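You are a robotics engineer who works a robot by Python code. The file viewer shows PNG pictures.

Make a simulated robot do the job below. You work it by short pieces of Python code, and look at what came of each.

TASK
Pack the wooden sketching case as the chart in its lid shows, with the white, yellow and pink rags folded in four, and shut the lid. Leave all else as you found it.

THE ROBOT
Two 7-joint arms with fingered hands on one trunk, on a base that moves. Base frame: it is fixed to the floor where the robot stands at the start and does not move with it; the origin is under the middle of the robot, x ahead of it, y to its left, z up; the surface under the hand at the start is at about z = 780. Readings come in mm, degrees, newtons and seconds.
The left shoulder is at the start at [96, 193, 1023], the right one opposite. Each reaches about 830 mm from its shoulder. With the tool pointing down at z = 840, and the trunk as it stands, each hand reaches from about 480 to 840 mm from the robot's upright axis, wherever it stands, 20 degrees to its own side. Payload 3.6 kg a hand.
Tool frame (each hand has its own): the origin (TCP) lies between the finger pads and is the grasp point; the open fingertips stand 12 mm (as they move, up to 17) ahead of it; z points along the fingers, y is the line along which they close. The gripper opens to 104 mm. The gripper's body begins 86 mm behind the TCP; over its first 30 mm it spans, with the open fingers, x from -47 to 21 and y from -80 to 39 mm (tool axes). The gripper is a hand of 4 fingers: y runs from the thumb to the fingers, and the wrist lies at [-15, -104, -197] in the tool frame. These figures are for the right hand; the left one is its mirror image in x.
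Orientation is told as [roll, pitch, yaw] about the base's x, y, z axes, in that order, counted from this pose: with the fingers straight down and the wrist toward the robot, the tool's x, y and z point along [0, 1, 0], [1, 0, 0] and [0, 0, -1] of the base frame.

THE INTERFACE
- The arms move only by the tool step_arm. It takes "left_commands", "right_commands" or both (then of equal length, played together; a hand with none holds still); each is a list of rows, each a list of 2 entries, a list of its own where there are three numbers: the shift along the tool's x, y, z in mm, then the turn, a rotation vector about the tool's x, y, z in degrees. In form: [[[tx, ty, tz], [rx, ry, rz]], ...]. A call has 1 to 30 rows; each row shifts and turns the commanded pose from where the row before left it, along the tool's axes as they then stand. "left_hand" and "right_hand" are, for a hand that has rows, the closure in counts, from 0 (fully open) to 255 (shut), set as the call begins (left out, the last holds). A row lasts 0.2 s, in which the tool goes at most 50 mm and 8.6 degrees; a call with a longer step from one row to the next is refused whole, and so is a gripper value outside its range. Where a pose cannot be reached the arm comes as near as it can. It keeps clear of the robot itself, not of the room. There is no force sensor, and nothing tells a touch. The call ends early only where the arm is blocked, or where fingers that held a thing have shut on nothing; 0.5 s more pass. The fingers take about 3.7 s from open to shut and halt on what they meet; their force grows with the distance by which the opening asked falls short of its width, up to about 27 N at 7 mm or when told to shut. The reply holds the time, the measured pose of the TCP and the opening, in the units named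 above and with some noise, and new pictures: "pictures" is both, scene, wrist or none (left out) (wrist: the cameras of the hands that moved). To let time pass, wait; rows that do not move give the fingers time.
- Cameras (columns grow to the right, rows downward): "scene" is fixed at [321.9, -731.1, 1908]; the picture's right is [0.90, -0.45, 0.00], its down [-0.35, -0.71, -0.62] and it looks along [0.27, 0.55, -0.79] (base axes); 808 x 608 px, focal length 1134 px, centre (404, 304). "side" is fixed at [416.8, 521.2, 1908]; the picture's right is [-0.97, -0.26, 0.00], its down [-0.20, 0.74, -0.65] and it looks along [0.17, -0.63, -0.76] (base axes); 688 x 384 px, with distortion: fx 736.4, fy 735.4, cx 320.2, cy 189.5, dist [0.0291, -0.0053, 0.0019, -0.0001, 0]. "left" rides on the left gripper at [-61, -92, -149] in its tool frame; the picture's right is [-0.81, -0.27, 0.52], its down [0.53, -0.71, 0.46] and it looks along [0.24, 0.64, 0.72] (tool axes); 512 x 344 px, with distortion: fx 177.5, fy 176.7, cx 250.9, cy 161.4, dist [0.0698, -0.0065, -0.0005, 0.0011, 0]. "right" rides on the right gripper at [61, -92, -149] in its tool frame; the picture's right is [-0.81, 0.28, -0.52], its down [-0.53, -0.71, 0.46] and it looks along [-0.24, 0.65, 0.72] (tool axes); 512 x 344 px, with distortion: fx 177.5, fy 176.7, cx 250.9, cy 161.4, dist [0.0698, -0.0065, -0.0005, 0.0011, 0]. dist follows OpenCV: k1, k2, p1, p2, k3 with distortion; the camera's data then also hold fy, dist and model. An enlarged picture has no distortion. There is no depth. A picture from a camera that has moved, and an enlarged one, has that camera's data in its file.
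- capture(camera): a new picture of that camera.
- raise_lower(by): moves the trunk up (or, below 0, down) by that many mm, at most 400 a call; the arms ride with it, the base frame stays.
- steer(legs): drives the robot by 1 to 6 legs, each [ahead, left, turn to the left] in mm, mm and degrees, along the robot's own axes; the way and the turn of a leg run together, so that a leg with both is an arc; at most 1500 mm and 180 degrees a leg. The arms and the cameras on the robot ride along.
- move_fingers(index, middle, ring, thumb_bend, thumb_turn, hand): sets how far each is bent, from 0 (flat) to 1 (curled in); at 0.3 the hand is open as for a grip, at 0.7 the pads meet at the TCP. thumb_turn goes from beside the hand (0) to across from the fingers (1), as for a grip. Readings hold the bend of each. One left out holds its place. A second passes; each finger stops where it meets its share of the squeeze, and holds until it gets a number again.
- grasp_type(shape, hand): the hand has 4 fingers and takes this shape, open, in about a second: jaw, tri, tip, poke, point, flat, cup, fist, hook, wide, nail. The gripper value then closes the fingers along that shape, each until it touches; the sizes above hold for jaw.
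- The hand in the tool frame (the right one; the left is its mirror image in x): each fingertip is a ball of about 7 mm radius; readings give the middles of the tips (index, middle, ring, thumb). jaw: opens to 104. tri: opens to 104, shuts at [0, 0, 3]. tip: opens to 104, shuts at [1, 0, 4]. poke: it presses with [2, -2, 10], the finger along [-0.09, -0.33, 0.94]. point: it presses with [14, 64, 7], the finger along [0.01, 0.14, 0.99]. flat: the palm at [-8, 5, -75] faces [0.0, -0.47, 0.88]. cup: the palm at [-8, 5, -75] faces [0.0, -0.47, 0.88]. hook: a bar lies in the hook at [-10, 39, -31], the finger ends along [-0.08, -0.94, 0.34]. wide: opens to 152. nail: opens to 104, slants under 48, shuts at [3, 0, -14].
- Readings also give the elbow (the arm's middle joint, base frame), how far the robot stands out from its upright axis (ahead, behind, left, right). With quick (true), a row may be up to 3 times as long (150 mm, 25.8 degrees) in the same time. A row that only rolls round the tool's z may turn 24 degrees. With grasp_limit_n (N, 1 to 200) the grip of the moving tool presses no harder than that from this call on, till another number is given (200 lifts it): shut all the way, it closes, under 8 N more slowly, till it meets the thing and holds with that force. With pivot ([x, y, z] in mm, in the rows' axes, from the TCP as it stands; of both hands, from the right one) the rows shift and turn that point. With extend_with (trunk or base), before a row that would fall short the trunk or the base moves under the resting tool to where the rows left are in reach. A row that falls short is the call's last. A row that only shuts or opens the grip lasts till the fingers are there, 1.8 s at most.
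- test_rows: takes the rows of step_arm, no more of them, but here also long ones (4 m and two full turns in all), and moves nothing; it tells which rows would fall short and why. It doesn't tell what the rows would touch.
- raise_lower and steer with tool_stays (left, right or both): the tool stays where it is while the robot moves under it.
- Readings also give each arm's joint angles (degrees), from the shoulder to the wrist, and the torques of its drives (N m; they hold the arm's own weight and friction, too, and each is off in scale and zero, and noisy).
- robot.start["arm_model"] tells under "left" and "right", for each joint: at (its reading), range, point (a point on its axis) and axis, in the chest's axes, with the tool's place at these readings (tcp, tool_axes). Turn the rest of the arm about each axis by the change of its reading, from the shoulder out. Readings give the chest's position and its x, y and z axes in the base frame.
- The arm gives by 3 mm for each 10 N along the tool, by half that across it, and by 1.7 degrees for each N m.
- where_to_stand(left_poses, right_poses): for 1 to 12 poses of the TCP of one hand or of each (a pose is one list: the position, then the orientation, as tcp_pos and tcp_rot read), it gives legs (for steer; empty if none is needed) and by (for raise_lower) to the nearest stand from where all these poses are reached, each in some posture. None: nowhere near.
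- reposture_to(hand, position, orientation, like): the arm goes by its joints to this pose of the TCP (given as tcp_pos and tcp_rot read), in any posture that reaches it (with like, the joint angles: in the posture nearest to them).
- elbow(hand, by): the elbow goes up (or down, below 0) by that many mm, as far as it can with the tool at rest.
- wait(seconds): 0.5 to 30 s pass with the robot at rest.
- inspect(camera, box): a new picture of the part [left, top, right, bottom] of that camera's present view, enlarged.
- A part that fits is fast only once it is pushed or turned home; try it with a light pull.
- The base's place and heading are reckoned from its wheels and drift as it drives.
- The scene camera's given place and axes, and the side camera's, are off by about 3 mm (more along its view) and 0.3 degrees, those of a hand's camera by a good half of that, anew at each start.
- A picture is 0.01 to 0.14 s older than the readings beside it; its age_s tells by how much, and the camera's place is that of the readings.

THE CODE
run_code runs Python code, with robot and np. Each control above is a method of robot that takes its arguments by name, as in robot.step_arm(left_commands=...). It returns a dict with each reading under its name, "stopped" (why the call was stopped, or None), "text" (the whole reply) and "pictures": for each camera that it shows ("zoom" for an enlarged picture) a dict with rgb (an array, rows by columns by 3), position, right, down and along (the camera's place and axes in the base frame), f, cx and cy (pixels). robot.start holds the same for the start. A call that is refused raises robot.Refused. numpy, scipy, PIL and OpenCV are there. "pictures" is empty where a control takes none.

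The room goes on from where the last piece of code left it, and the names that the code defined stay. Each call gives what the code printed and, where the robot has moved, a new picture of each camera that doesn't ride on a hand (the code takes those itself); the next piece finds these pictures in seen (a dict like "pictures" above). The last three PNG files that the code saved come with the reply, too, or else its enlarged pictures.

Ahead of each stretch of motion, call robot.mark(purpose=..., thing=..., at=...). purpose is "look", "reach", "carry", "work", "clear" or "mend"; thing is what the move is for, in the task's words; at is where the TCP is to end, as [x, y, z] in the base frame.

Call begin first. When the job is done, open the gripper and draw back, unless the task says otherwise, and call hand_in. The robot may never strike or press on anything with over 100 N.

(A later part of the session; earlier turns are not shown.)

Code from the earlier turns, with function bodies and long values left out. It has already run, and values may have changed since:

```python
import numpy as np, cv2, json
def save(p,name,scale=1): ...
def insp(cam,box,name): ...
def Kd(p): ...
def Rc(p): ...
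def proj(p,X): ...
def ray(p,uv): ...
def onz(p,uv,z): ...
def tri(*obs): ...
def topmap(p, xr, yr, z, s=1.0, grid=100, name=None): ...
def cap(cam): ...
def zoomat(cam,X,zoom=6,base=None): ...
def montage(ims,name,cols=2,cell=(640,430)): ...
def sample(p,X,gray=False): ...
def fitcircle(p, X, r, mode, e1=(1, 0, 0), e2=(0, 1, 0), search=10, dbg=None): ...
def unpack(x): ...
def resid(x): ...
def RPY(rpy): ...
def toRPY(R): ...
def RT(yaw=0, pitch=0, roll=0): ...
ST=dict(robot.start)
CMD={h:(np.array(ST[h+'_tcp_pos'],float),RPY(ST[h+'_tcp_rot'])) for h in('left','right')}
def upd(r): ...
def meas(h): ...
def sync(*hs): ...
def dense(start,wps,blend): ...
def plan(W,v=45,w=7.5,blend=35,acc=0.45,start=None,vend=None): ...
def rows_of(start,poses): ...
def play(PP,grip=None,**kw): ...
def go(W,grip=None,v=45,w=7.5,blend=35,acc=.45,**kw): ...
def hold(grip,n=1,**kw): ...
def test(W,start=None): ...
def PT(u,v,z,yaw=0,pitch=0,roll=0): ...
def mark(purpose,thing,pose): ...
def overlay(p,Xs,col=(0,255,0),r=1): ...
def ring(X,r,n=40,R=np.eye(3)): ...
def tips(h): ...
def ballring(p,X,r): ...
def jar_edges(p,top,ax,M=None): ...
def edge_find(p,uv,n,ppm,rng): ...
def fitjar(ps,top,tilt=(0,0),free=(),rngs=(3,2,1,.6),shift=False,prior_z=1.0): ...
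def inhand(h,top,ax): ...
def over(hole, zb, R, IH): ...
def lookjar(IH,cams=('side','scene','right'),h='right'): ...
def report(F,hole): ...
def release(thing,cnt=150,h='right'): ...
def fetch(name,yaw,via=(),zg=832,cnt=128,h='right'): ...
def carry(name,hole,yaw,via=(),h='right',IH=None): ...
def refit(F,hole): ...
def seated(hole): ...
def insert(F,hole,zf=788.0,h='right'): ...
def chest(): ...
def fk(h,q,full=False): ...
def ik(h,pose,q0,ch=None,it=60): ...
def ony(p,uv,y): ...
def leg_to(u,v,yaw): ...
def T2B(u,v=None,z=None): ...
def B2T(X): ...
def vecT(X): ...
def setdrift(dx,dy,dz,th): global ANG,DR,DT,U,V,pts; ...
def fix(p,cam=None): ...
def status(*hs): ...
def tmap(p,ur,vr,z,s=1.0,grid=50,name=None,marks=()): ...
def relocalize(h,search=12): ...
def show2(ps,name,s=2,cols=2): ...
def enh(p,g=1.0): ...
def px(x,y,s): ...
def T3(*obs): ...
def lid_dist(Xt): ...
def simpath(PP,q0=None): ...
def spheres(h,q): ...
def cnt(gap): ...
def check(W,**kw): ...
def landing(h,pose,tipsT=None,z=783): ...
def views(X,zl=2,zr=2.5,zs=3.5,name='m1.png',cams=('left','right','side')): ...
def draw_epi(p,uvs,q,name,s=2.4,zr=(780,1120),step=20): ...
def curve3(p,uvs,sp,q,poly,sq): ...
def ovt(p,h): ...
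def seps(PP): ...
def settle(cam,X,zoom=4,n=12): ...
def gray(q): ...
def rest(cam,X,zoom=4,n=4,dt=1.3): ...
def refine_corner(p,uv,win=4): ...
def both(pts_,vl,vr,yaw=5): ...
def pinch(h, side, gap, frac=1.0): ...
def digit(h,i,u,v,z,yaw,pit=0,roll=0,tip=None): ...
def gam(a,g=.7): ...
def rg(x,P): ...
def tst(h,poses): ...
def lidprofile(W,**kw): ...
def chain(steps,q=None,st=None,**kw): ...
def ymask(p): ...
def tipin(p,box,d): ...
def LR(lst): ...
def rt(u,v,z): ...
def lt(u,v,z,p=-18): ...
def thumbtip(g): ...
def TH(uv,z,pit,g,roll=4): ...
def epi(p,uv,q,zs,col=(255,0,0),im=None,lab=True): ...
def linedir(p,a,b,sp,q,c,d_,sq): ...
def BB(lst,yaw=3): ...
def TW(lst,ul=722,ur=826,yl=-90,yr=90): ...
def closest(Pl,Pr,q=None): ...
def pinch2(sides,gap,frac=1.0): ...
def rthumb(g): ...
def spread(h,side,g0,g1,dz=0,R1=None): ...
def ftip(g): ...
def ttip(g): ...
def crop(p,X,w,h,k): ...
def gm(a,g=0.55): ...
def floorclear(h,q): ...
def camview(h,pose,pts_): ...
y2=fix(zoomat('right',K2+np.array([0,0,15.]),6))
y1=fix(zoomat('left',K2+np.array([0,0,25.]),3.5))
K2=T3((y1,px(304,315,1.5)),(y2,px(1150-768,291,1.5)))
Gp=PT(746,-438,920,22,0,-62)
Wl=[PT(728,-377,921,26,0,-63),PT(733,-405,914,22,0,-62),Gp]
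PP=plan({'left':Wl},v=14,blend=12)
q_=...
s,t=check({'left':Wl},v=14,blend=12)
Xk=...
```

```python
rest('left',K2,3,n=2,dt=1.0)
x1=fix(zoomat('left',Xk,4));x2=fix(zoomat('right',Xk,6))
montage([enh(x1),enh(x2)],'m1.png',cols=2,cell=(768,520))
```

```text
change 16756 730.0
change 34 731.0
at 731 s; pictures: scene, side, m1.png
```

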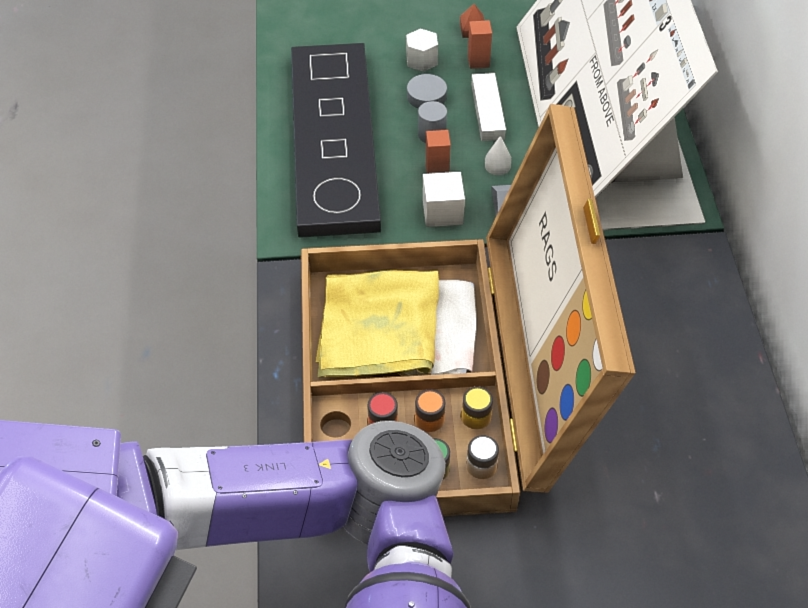

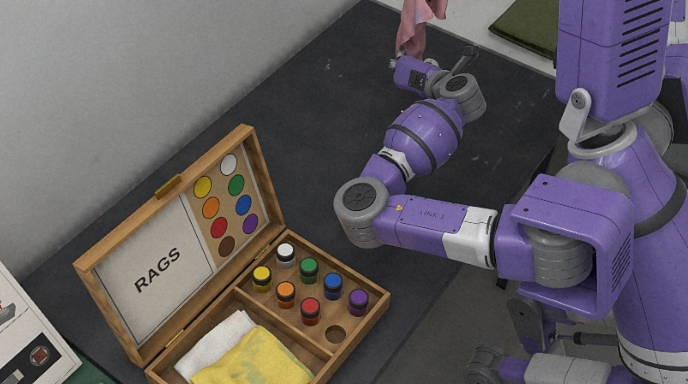

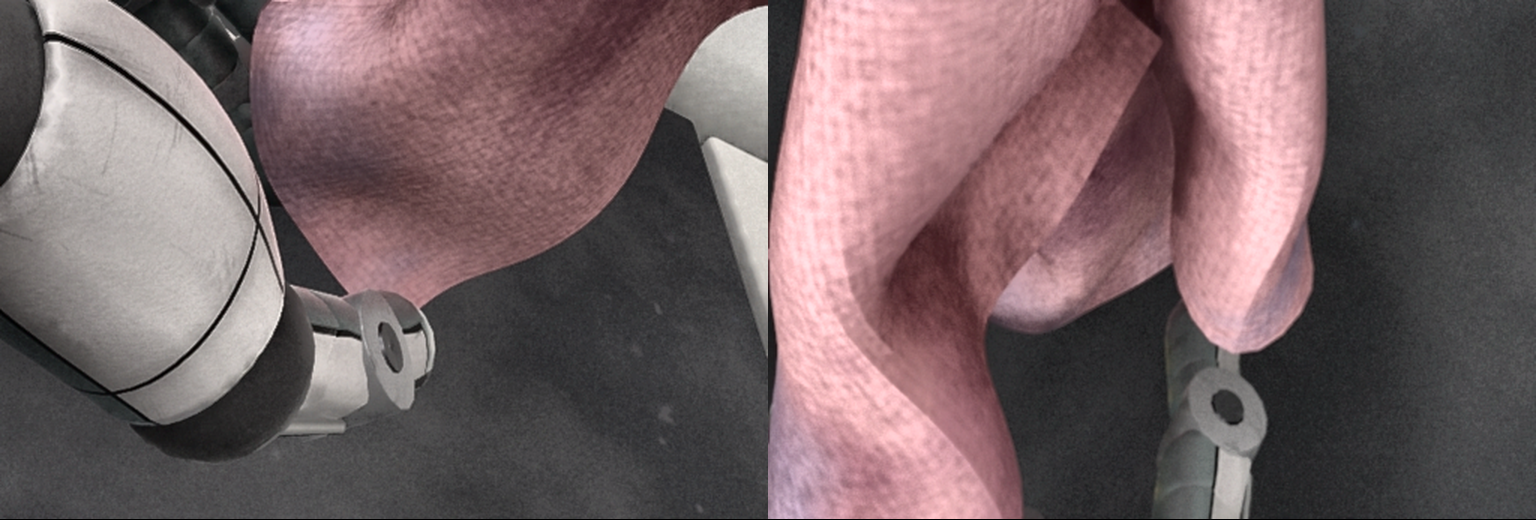

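```python
Ha=curve3(x1,[(388,348),(345,293),(320,260),(295,222),(270,185),(255,140),(250,90)],1.5,x2,[(x_-768,y_) for x_,y_ in [(1225,232),(1200,248),(1172,264),(1140,283),(1100,305),(1065,324),(1035,333),(1005,327),(990,318)]],1.5)
print(B2T(tips('left')).round(1))
p_,R_=meas('left');print(((Ha-p_)@R_).round(1))
```

```text
(388, 348) [ 744.4 -460.9  896.6] 0.0
(345, 293) [ 746.2 -447.4  904.1] 0.4
(320, 260) [ 747.5 -440.   908.1] 0.1
(295, 222) [ 748.9 -432.2  913.1] 0.7
(270, 185) [ 750.8 -425.1  917.1] 0.3
(255, 140) [ 755.4 -419.6  921.1] 0.2
(250, 90) [ 758.1 -414.6  928.6] 8.8
[[ 765.6 -438.3  926.3]
 [ 762.6 -430.5  910.7]
 [ 715.5 -385.5  924. ]
 [ 726.9 -449.1  918.3]]
[[ 11.   -8.   29.1]
 [  9.9  -1.2  15.2]
 [  9.3   2.8   7.7]
 [  8.    7.   -0.6]
 [  7.3  11.5  -7.7]
 [  5.3  17.8 -12.5]
 [  0.3  22.2 -19.2]]
at 731 s; pictures: none, as the robot has not moved
```

```python
p_,R_=CMD['left'];tg=p_+R_@np.array([-4,1,4.])
play({'left':[(p_+(tg-p_)*min(1,(i+1)/4),R_) for i in range(6)]},{'left':255},grasp_limit_n=200)
status('left');print(np.array(ST['left_fingertips']).round(1))
x1=fix(zoomat('left',Xk,4));x2=fix(zoomat('right',Xk,6))
montage([enh(x1),enh(x2)],'m1.png',cols=2,cell=(768,520))
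```

```text
left T [ 747.  -443.6  921.3] rpy [-62.2  -0.1  22.2] err [-1.9 -0.9 -0.3] [-0.2 -0.1  0.2] gap 0.0 q [109.5, 14.3, -78.4, 116.2, 14.0, -78.2, 142.4] elb [595. -32. 938.]
t 732.6 stopped None
[[ -7.9   1.5   4. ]
 [  8.8   2.8   5.8]
 [ 24.4  -6.3 -55.1]
 [  0.3 -11.1   5.3]]
at 734 s; pictures: scene, side, m1.png
```

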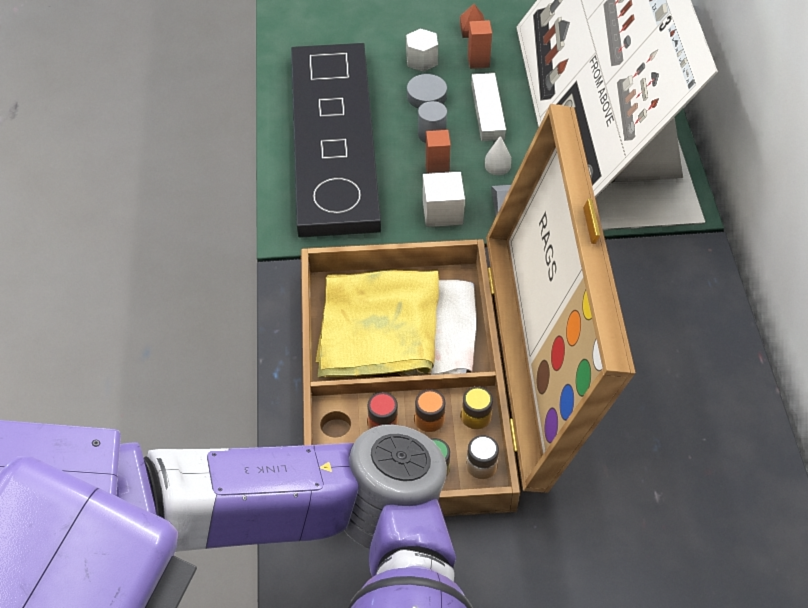

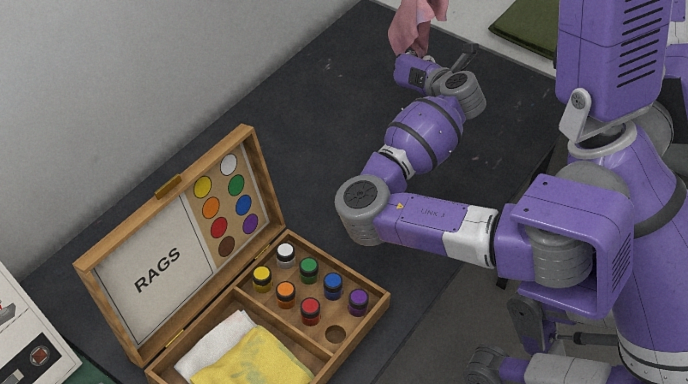

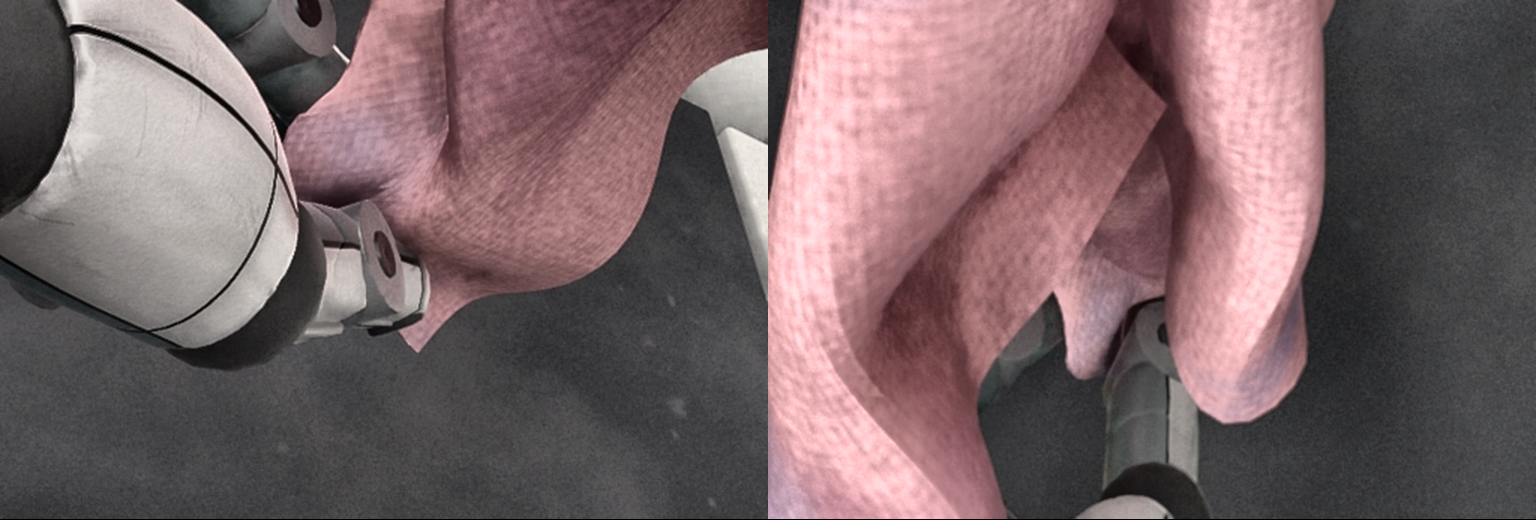

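```python
W={'left':[PT(738,-395,945,12,0,-52),PT(722,-350,1010,-25,2,-28),PT(712,-345,1075,-62,5,-5)],
   'right':[PT(745,-500,1150,-48,-8,30),PT(750,-560,1070,-28,-4,18),PT(745,-545,965,-12,0,5)]}
s,t=check(W,v=32,w=7)
PP=plan(W,v=32,w=7);print([round(np.linalg.norm(a[0]-b[0])) for a,b in zip(PP['left'],PP['right'])])
q_=np.array(ST['left_joint angles'],float)
for ps in PP['left']:
    q_,e=ik('left',ps,q_,it=25);print(floorclear('left',q_)[0],end='; ')
W2={'left':[PT(705,-350,1140,-100,8,12)],'right':[PT(742,-545,915,-12,0,40)]}
chain([('a',W),('b',W2)])
```

```text
{'ik': 0, 'lid': 117, 'arms': 88, 'wall': 278, 'q': {'left': array([145.,  15., -68.,  78., 103., -87.,  10.]), 'right': array([ -9., 114.,  63., 115.,  82., -73.,  63.])}, 'elb': {'left': array([ 588.,  -30., 1132.]), 'right': array([ 418., -741., 1122.])}} every row is in reach
[257, 242, 228, 219, 212, 207, 206, 208, 210, 210, 210, 208, 209, 214, 221, 228, 231]
(53, 4); (63, 4); (84, 4); (103, 4); (121, 4); (136, 4); (150, 4); (159, 2); (165, 2); (171, 2); (176, 2); (182, 2); (188, 2); (195, 2); (202, 1); (205, 1); (206, 1); a {'ik': 0, 'lid': 117, 'arms': 88, 'wall': 278, 'q': {'left': array([145.,  15., -68.,  78., 103., -87.,  10.]), 'right': array([ -9., 114.,  63., 115.,  82., -73.,  63.])}, 'elb': {'left': array([ 587.,  -30., 1132.]), 'right': array([ 418., -741., 1122.])}}
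b {'ik': 0, 'lid': 173, 'arms': 90, 'wall': 278, 'q': {'left': array([151.,   6., -61.,  62., 108., -98., -35.]), 'right': array([-19.,  94.,  61., 116.,  92., -41.,  57.])}, 'elb': {'left': array([ 577.,  -76., 1168.]), 'right': array([ 348., -778., 1039.])}}
at 734 s; pictures: scene, side
```

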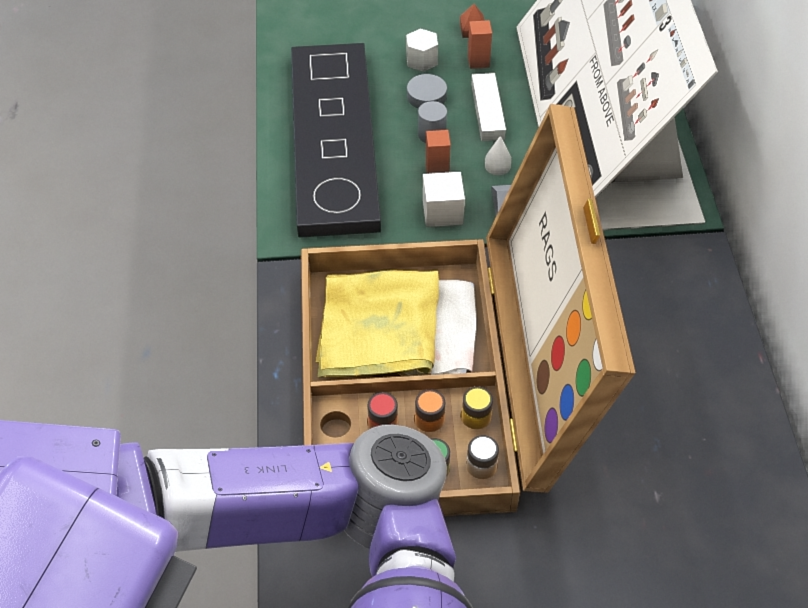

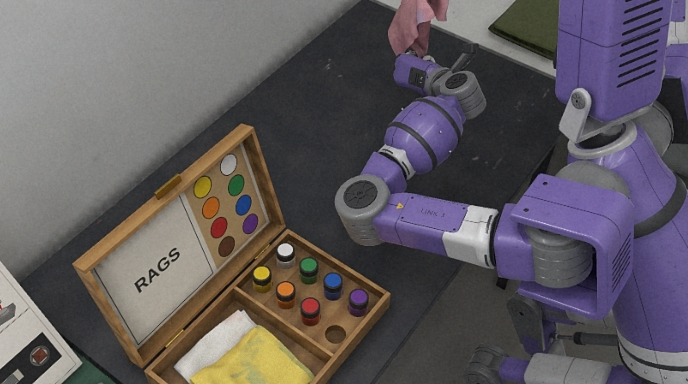

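```python
mark('work','pink rag',W['left'][-1])
go(W,v=32,w=7)
status()
pl_=fix(cap('left'));pr_=fix(cap('right'));Xk=T2B(725,-430,980)
x3=fix(zoomat('side',Xk,2.5));x4=fix(zoomat('right',meas('left')[0],3))
montage([pl_,pr_,x3,x4],'m1.png',cell=(768,520))
```

```text
left T [ 709.4 -346.1 1074.3] rpy [ -4.6   5.  -62.1] err [-2.6 -1.1 -0.7] [ 0.  -0.4 -0.2] gap 0.0 q [144.8, 14.4, -67.2, 78.3, 102.6, -87.2, 10.2] elb [ 588.  -31. 1130.]
right T [ 745.3 -544.3  964.5] rpy [  5.3  -0.3 -12. ] err [ 0.3  0.7 -0.5] [ 0.1 -0.4 -0. ] gap 0.0 q [-8.0, 114.3, 61.8, 115.0, 81.6, -72.0, 63.3] elb [ 417. -741. 1122.]
t 738.0 stopped None
at 740 s; pictures: scene, side, m1.png
```

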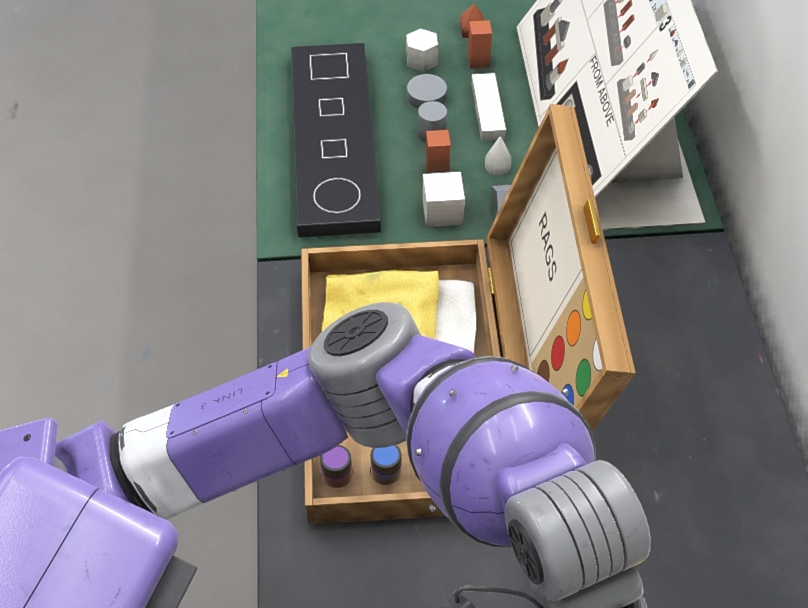

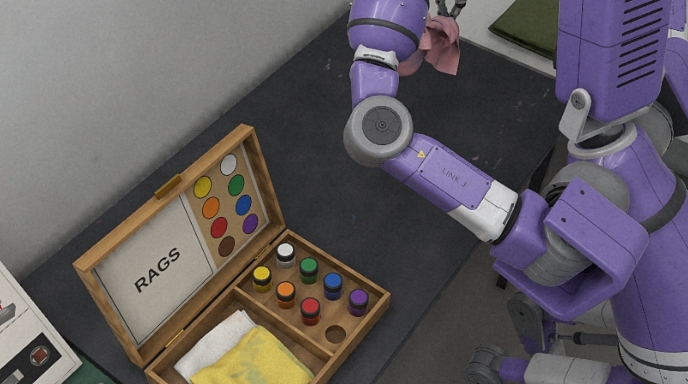

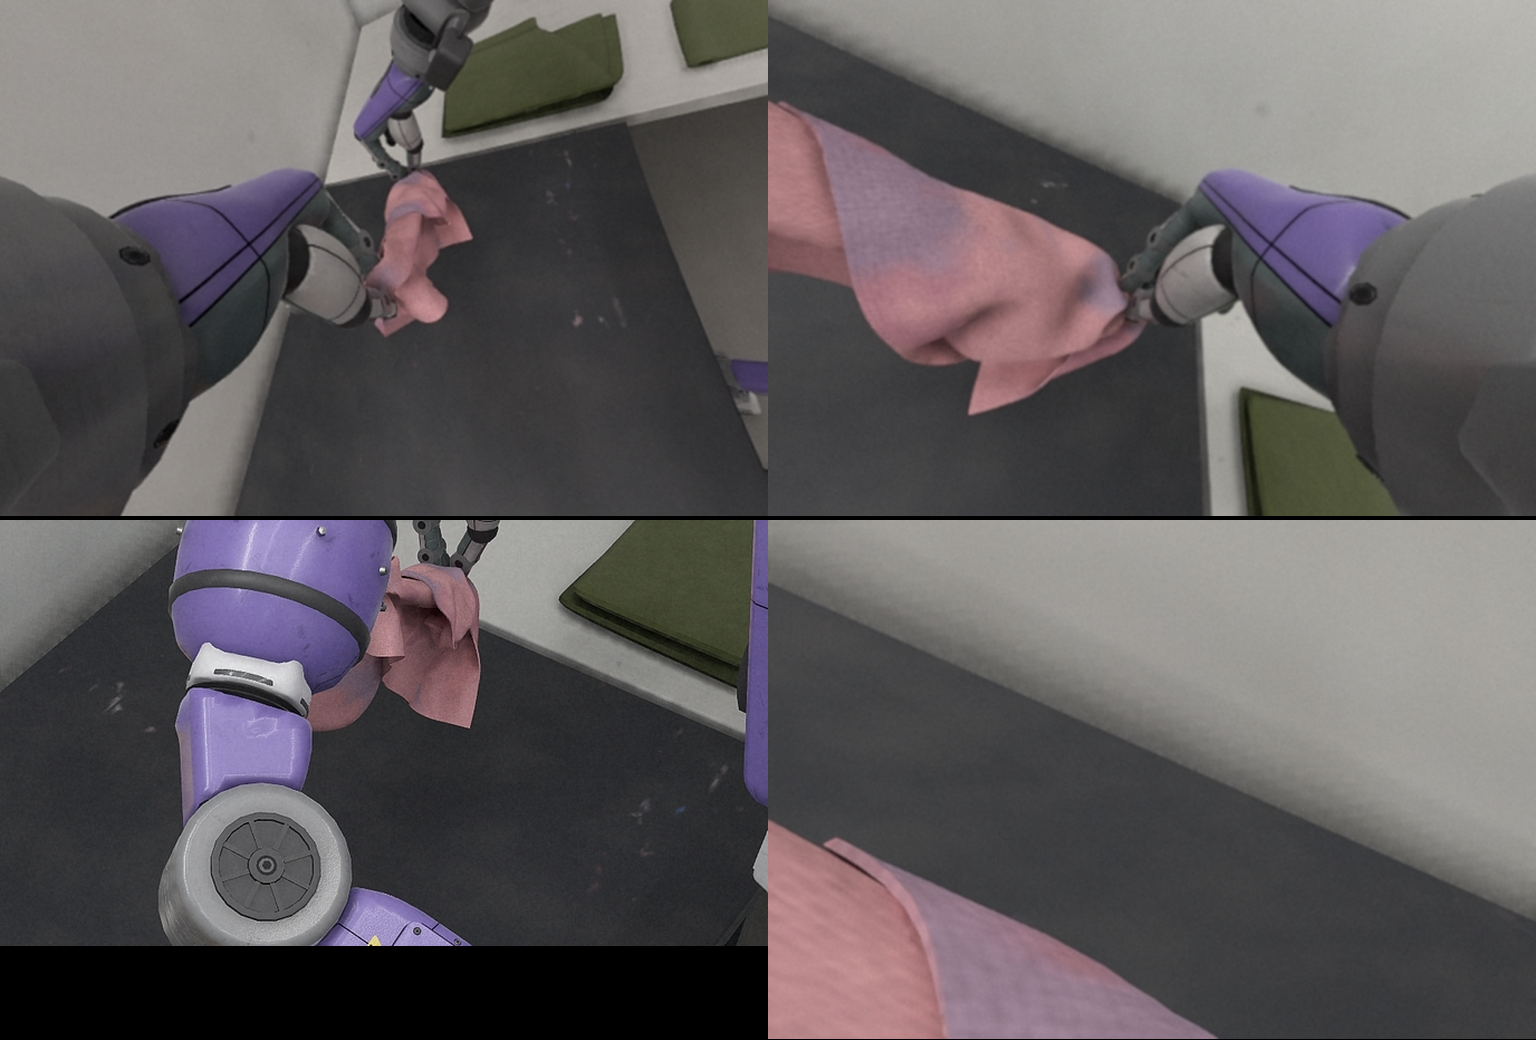

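```python
mark('clear','pink rag',W2['right'][-1])
hold({'right':cnt(36)},3)
W2={'left':[PT(705,-350,1145,-100,8,12)],'right':[PT(742,-535,920,-12,0,42)]}
mark('work','pink rag',W2['left'][-1])
go(W2,v=20,w=6)
status()
rest('right',T2B(700,-360,950),2,n=6,dt=1.6)
pl_=fix(cap('left'));pr_=fix(cap('right'));Xk=T2B(700,-360,960)
x3=fix(zoomat('side',Xk,2.5));x4=fix(zoomat('left',T2B(700,-360,1000),2.5))
montage([enh(x4),enh(pr_),x3,pl_],'m1.png',cell=(768,520))
```

```text
left T [ 702.3 -351.3 1144.6] rpy [  12.     8.2 -100.2] err [-2.7 -1.3 -0.4] [ 0.2 -0.1 -0.2] gap 0.0 q [151.8, 5.0, -60.3, 61.5, 108.0, -98.5, -35.2] elb [ 576.  -80. 1169.]
right T [ 742.3 -534.6  919.6] rpy [ 42.2  -0.2 -11.9] err [ 0.3  0.4 -0.4] [ 0.1 -0.3  0.1] gap 37.8 q [-16.8, 94.4, 57.9, 117.3, 92.3, -38.9, 58.7] elb [ 349. -778. 1040.]
t 743.7 stopped None
change 3708 746.5
change 3749 748.9
change 956 751.3
change 71 753.7
at 757 s; pictures: scene, side, m1.png
```

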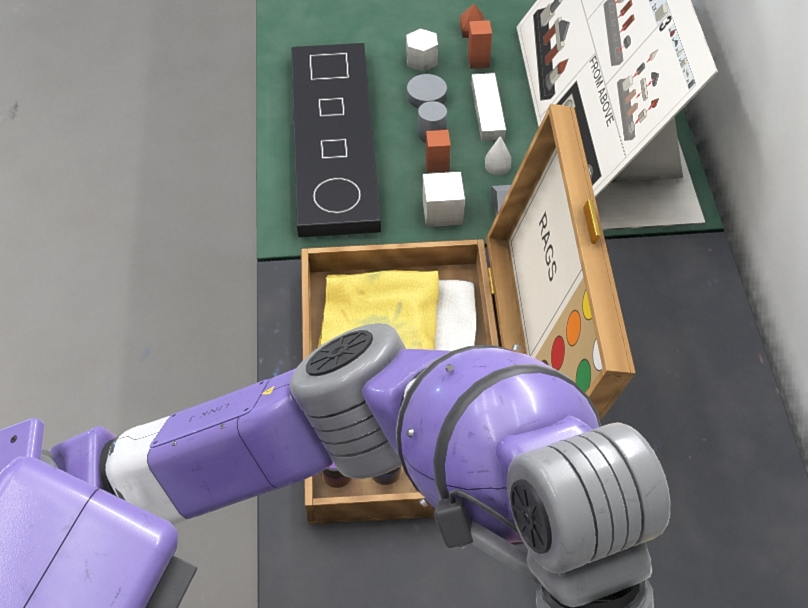

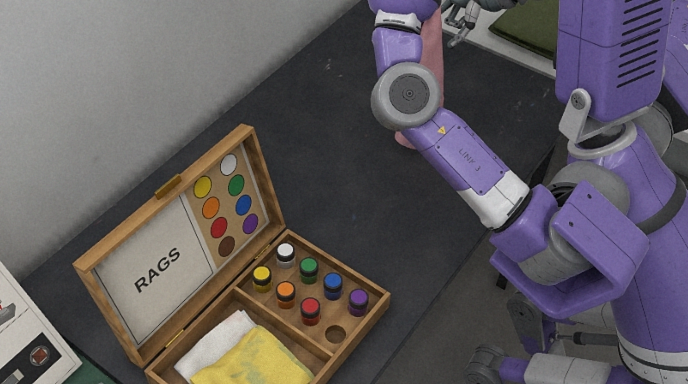

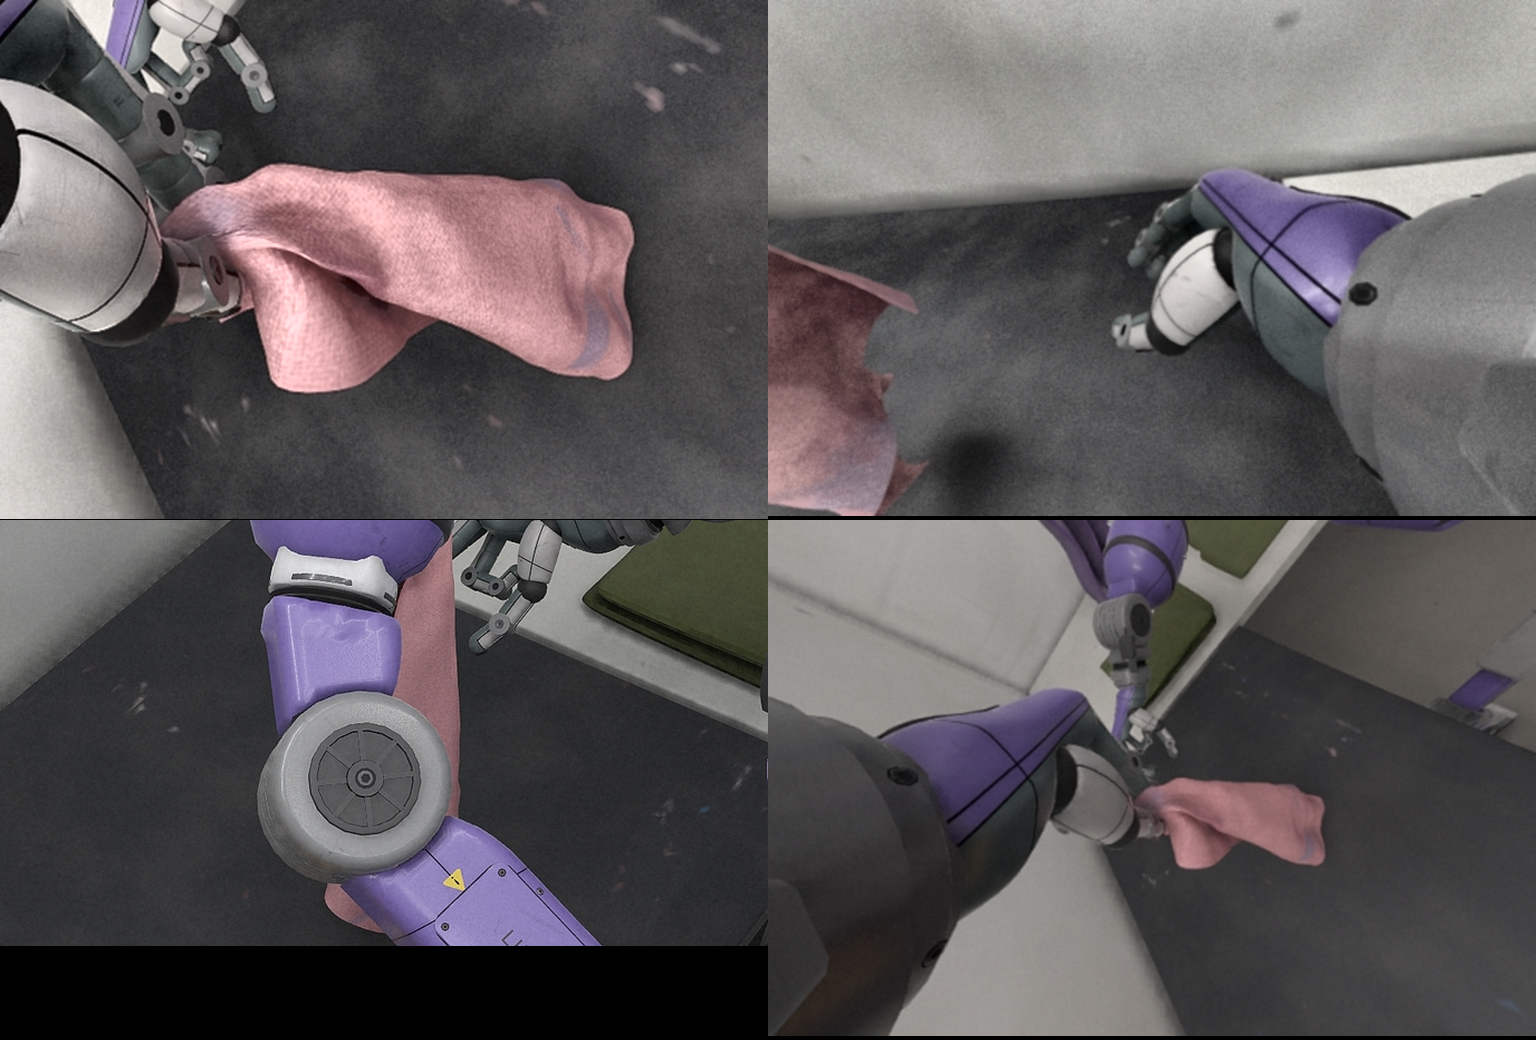

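```python
def zbox(cam,box):
    q=robot.inspect(camera=cam,box=[int(b) for b in box])['pictures']['zoom'];q['cam']=cam;return fix(q)
r1=zbox('right',[0,130,256,302]);r2=zbox('right',[0,172,256,344]);r1b=zbox('right',[20,150,148,236])
for z_ in(880,895,910,925): print(z_,B2T(onz(pr_,px(917-768,312,1.5),z_)).round(),B2T(onz(pr_,px(890-768,375,1.5),z_)).round())
print(B2T(np.array(pr_['position'])).round())
montage([enh(r1),enh(r2),enh(r1b),enh(fix(zoomat('side',T2B(710,-380,900),5)))],'m1.png',cell=(768,520))
```

```text
880 [ 758. -318.  880.] [ 704. -337.  880.]
895 [ 748. -337.  895.] [ 699. -355.  895.]
910 [ 739. -357.  910.] [ 694. -373.  910.]
925 [ 730. -377.  925.] [ 689. -392.  925.]
[ 642. -568. 1071.]
at 762 s; pictures: m1.png
```

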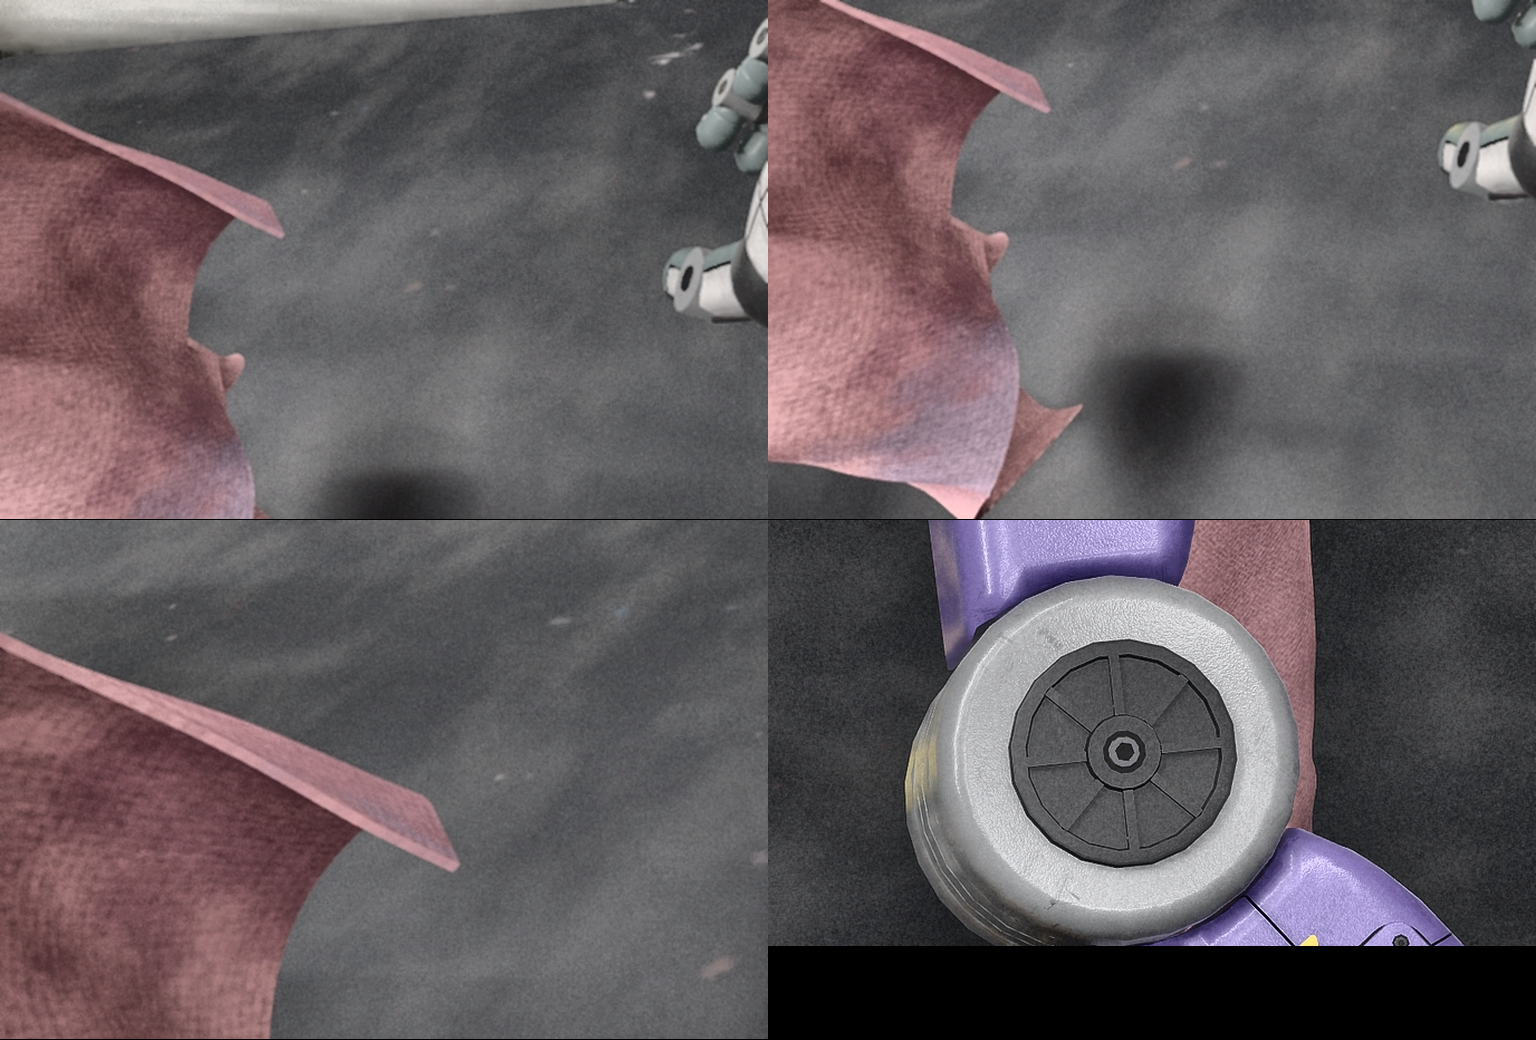

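```python
Gp=PT(742,-345,925,-22,0,62);Pg=PT(722,-428,925,-20,0,60)
s,t=check({'right':[Pg,Gp]});print(floorclear('right',s['q']['right']))
print(camview('right',Pg,[(740,-355,908)]))
if 'every row' in t and s['ik']<1:
    mark('reach','pink rag',Gp)
    go({'right':[Pg]},{'right':cnt(32)},v=26)
    status('right')
    Xk=T2B(738,-355,925)
    r3=fix(zoomat('right',Xk,3));r4=fix(zoomat('right',Xk,1.5));l4=fix(zoomat('left',T2B(725,-380,925),4));x3=fix(zoomat('side',T2B(725,-400,925),5))
    montage([enh(r3),enh(r4),enh(l4),x3],'m1.png',cell=(768,520))
```

```text
{'ik': 0, 'lid': 362, 'arms': 107, 'wall': 287, 'q': {'right': array([-35., 117.,  66., 136.,  19., -44., 156.])}, 'elb': {'right': array([ 462., -733., 1063.])}} every row is in reach
[(139, 15), (139, 19), (148, 14)]
(array([ 603., -488., 1053.]), [([203, 210], 'ok', 'front')])
right T [ 722.  -426.9  925.2] rpy [ 59.9   0.  -20. ] err [-0.   1.1  0.2] [-0.1  0.1 -0. ] gap 31.2 q [-24.9, 98.7, 56.9, 136.2, 37.6, -29.5, 129.1] elb [ 371. -773. 1043.]
t 765.7 stopped None
at 766 s; pictures: scene, side, m1.png
```

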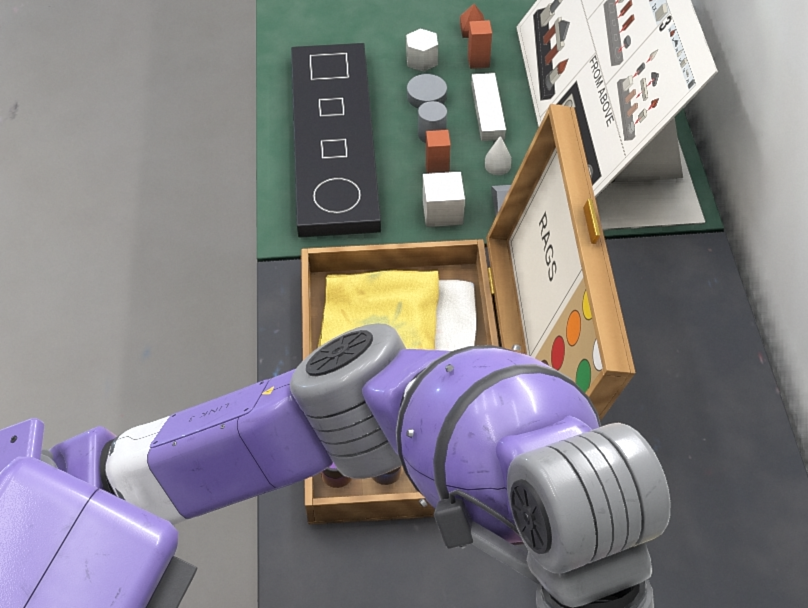

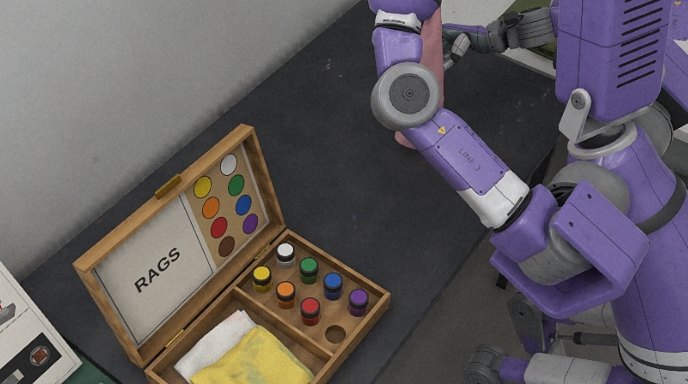

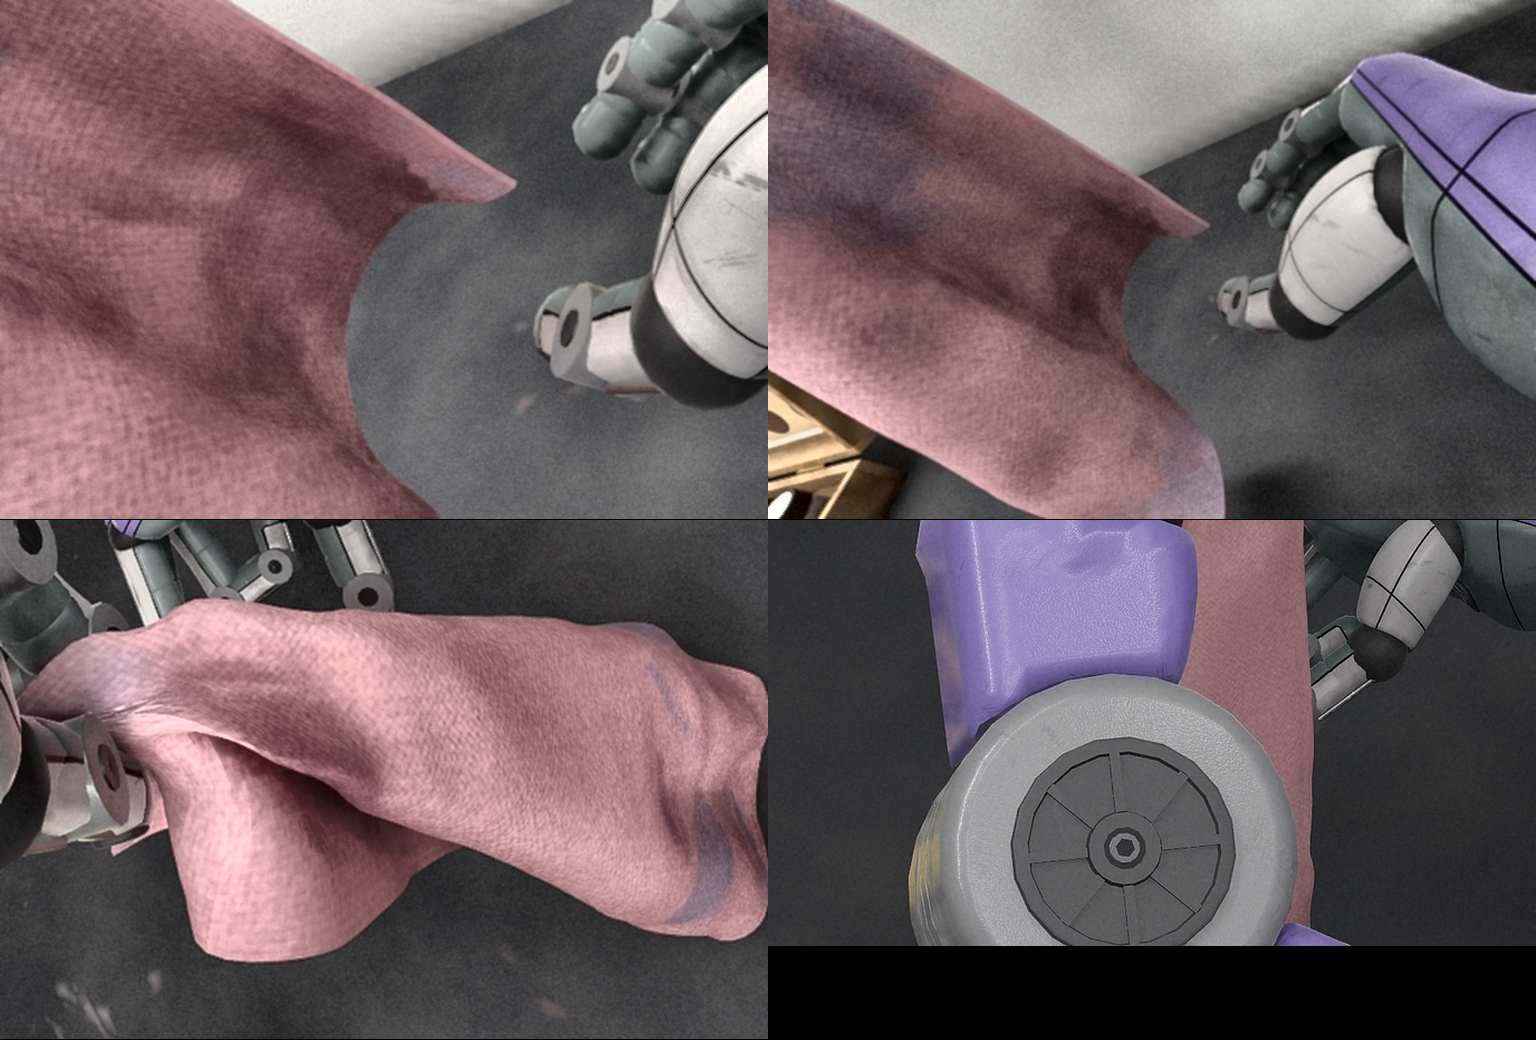

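```python
K1=T3((r1b,px(459,868-520,1.5)),(r3,px(517,184,1.5)))
print('vertical hem');Ha=curve3(r3,[(480,160),(440,135),(400,108),(350,76),(300,45),(250,14)],1.5,r1b,[(x_,y_-520) for x_,y_ in[(457,871),(410,850),(360,828),(300,797),(230,760),(150,718),(70,680),(0,645)]],1.5)
print('bottom hem');Hb=curve3(r3,[(505,195),(480,202),(445,202),(415,207),(385,232),(360,275),(346,330)],1.5,r1b,[(x_,y_-520) for x_,y_ in[(459,868),(448,835),(432,800),(415,792),(390,805),(360,830),(320,865),(292,910),(277,960),(270,1030)]],1.5)
print(B2T(tips('right')).round(1))
```

```text
[ 709.3 -421.9  958.4] [0.1, 0.1]
vertical hem
(480, 160) [ 707.9 -420.2  968.1] 0.3
(440, 135) [ 708.  -417.4  976.6] 0.7
(400, 108) [ 707.9 -415.1  985.1] 0.4
(350, 76) [ 708.1 -412.   994.6] 0.4
(300, 45) [ 707.7 -409.4 1003.6] 0.4
(250, 14) [ 712.1 -403.2 1010.1] 32.2
bottom hem
(505, 195) [ 711.7 -416.8  954.6] 0.3
(480, 202) [ 689.9 -426.7  974.6] 0.6
(445, 202) [ 699.9 -414.3  968.6] 0.6
(415, 207) [ 718.1 -394.3  954.6] 0.1
(385, 232) [ 743.6 -361.1  928.6] 0.2
(360, 275) [ 761.9 -325.5  899.6] 0.1
(346, 330) [ 716.7 -355.5  927.6] 0.2
[[ 745.4 -426.7  931.2]
 [ 743.1 -434.9  915.9]
 [ 695.  -480.4  931.2]
 [ 700.  -416.8  923.9]]
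at 766 s; pictures: none, as the robot has not moved
```

```python
def pl_n(p,a,b):
    o,d1=ray(p,a);o,d2=ray(p,b);n=np.cross(d1,d2);return n/np.linalg.norm(n)
n1=pl_n(r1b,px(459,868-520,1.5),px(433,802-520,1.5));n2=pl_n(r3,px(517,185,1.5),px(488,201,1.5))
b_=np.cross(n1,n2);b_/=np.linalg.norm(b_);b_=vecT(b_);b_*=np.sign(b_[1]);print('b',b_.round(2))
a_=B2T(Ha[2])-B2T(K1);a_/=np.linalg.norm(a_);print('a',a_.round(2),'angle',np.degrees(np.arccos(a_@b_)))
n_=np.cross(b_,a_);n_/=np.linalg.norm(n_);print('n',n_.round(2),np.degrees(np.arctan2(n_[1],n_[0])))
g_=B2T(K1)+18*a_+17*b_;print(g_.round(1))
```

```text
b [ 0.43  0.78 -0.46]
a [-0.05  0.25  0.97] angle 106.183610957775
n [ 0.9  -0.41  0.15] -24.247013418284592
[ 715.7 -404.3  967.9]
at 766 s; pictures: none, as the robot has not moved
```

```python
R_=RT(-24,0,62);Gp=(T2B(*g_)-R_@np.array([0,-2,4.5]),R_)
Wr=[PT(708,-428,948,-23,0,61),Gp]
s,t=check({'right':Wr},v=12,blend=12)
if 'every row' in t and s['ik']<1:
    mark('reach','pink rag',Gp)
    go({'right':Wr},v=12,blend=12)
    status('right');print(B2T(tips('right')).round(1))
    r5=fix(zoomat('right',T2B(*g_),3));r6=fix(zoomat('right',T2B(*g_),1.3))
    im=np.ascontiguousarray(enh(r5)['rgb'])
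    for X_ in [K1]+list(Ha[:4]):
        w_=proj(r5,X_);cv2.circle(im,(int(w_[0]),int(w_[1])),2,(0,255,0),-1)
    montage([im,enh(r6)],'m1.png',cols=2,cell=(768,520))
```

```text
{'ik': 0, 'lid': 431, 'arms': 112, 'wall': 313, 'q': {'right': array([-21., 101.,  62., 141.,  39., -39., 137.])}, 'elb': {'right': array([ 381., -769., 1058.])}} every row is in reach
right T [ 715.8 -408.4  969.6] rpy [ 62.2   0.  -24.1] err [-0.1  0.4 -0.4] [ 0.1 -0.1 -0.1] gap 31.2 q [-20.5, 101.4, 61.0, 141.1, 38.3, -39.4, 138.3] elb [ 382. -769. 1059.]
t 767.5 stopped None
[[ 739.  -410.   975.9]
 [ 736.4 -417.5  960.3]
 [ 685.  -460.   973.2]
 [ 694.6 -396.7  968.3]]
at 768 s; pictures: scene, side, m1.png
```

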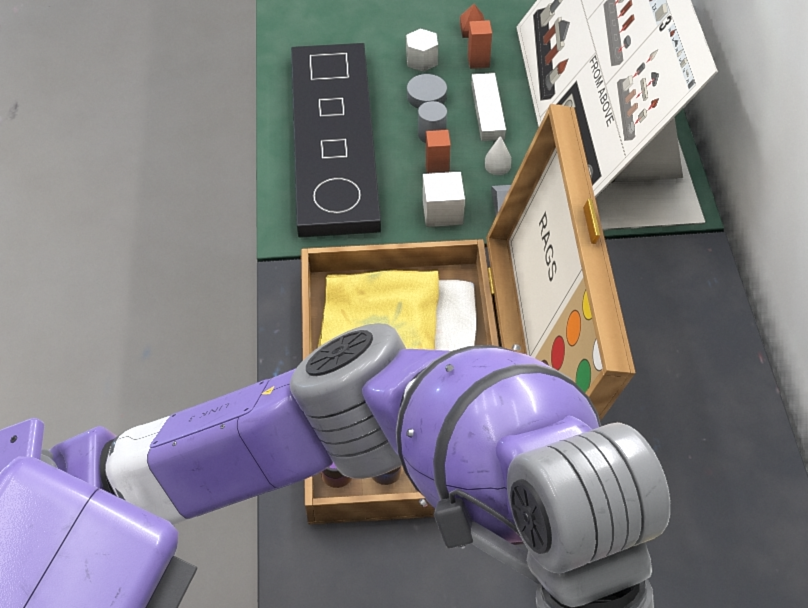

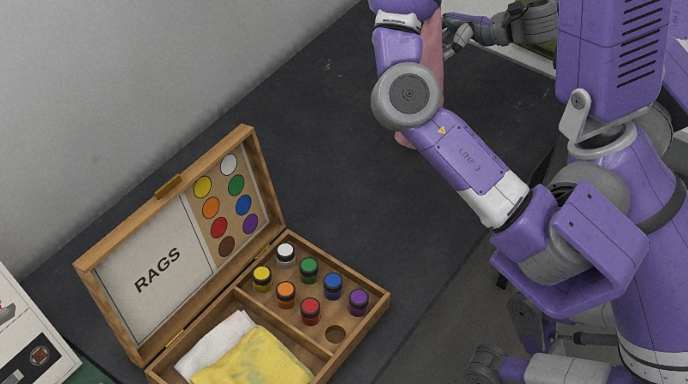

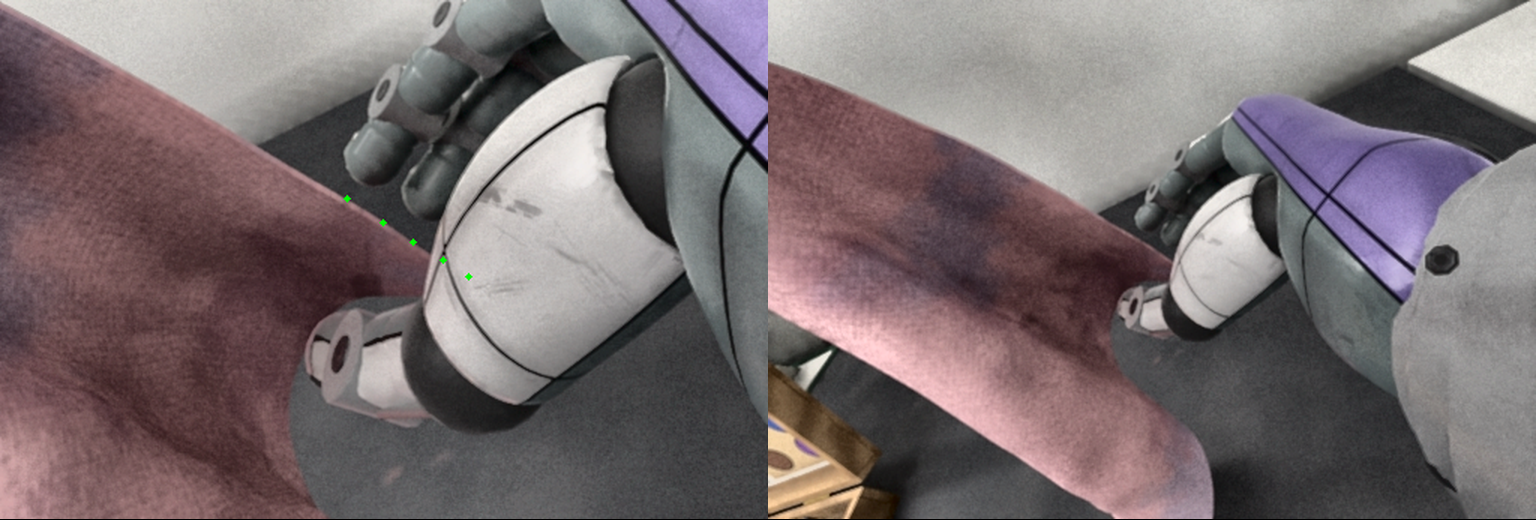

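```python
hold({'right':255},6,grasp_limit_n=200)
status('right');print(np.array(ST['right_fingertips']).round(1))
r5=fix(zoomat('right',T2B(*g_),3))
W={'left':[PT(760,-300,1120,-97,-6,15),PT(832,-268,1075,-95,-20,20)],'right':[PT(765,-462,1020,-12,-6,38),PT(832,-478,1070,2,-14,10)]}
s,t=check(W,v=24,w=6)
PP=plan(W,v=24,w=6);print([round(np.linalg.norm(a[0]-b[0])) for a,b in zip(PP['left'],PP['right'])])
save(enh(r5),'m1.png',1.5)
```

```text
right T [ 715.8 -408.4  969.4] rpy [ 62.2  -0.1 -24. ] err [-0.1  0.4 -0.6] [ 0.1 -0.2 -0. ] gap 0.0 q [-20.5, 101.3, 61.0, 141.1, 38.3, -39.3, 138.3] elb [ 381. -769. 1058.]
t 770.6 stopped None
[[ 10.2   2.8   3.8]
 [ -9.6 -10.1  -1.1]
 [-24.8  -5.3 -64.8]
 [  3.8  -4.4   2.4]]
{'ik': 0, 'lid': 70, 'arms': 115, 'wall': 196, 'q': {'left': array([128.,  24., -51.,  67., 107., -76., -52.]), 'right': array([ -5., 129.,  61.,  97.,  92., -53.,  48.])}, 'elb': {'left': array([ 592.,   23., 1051.]), 'right': array([ 453., -695., 1176.])}} every row is in reach
[183, 179, 176, 178, 182, 186, 189, 192, 197, 203, 208, 210]
at 771 s; pictures: scene, side, m1.png
```

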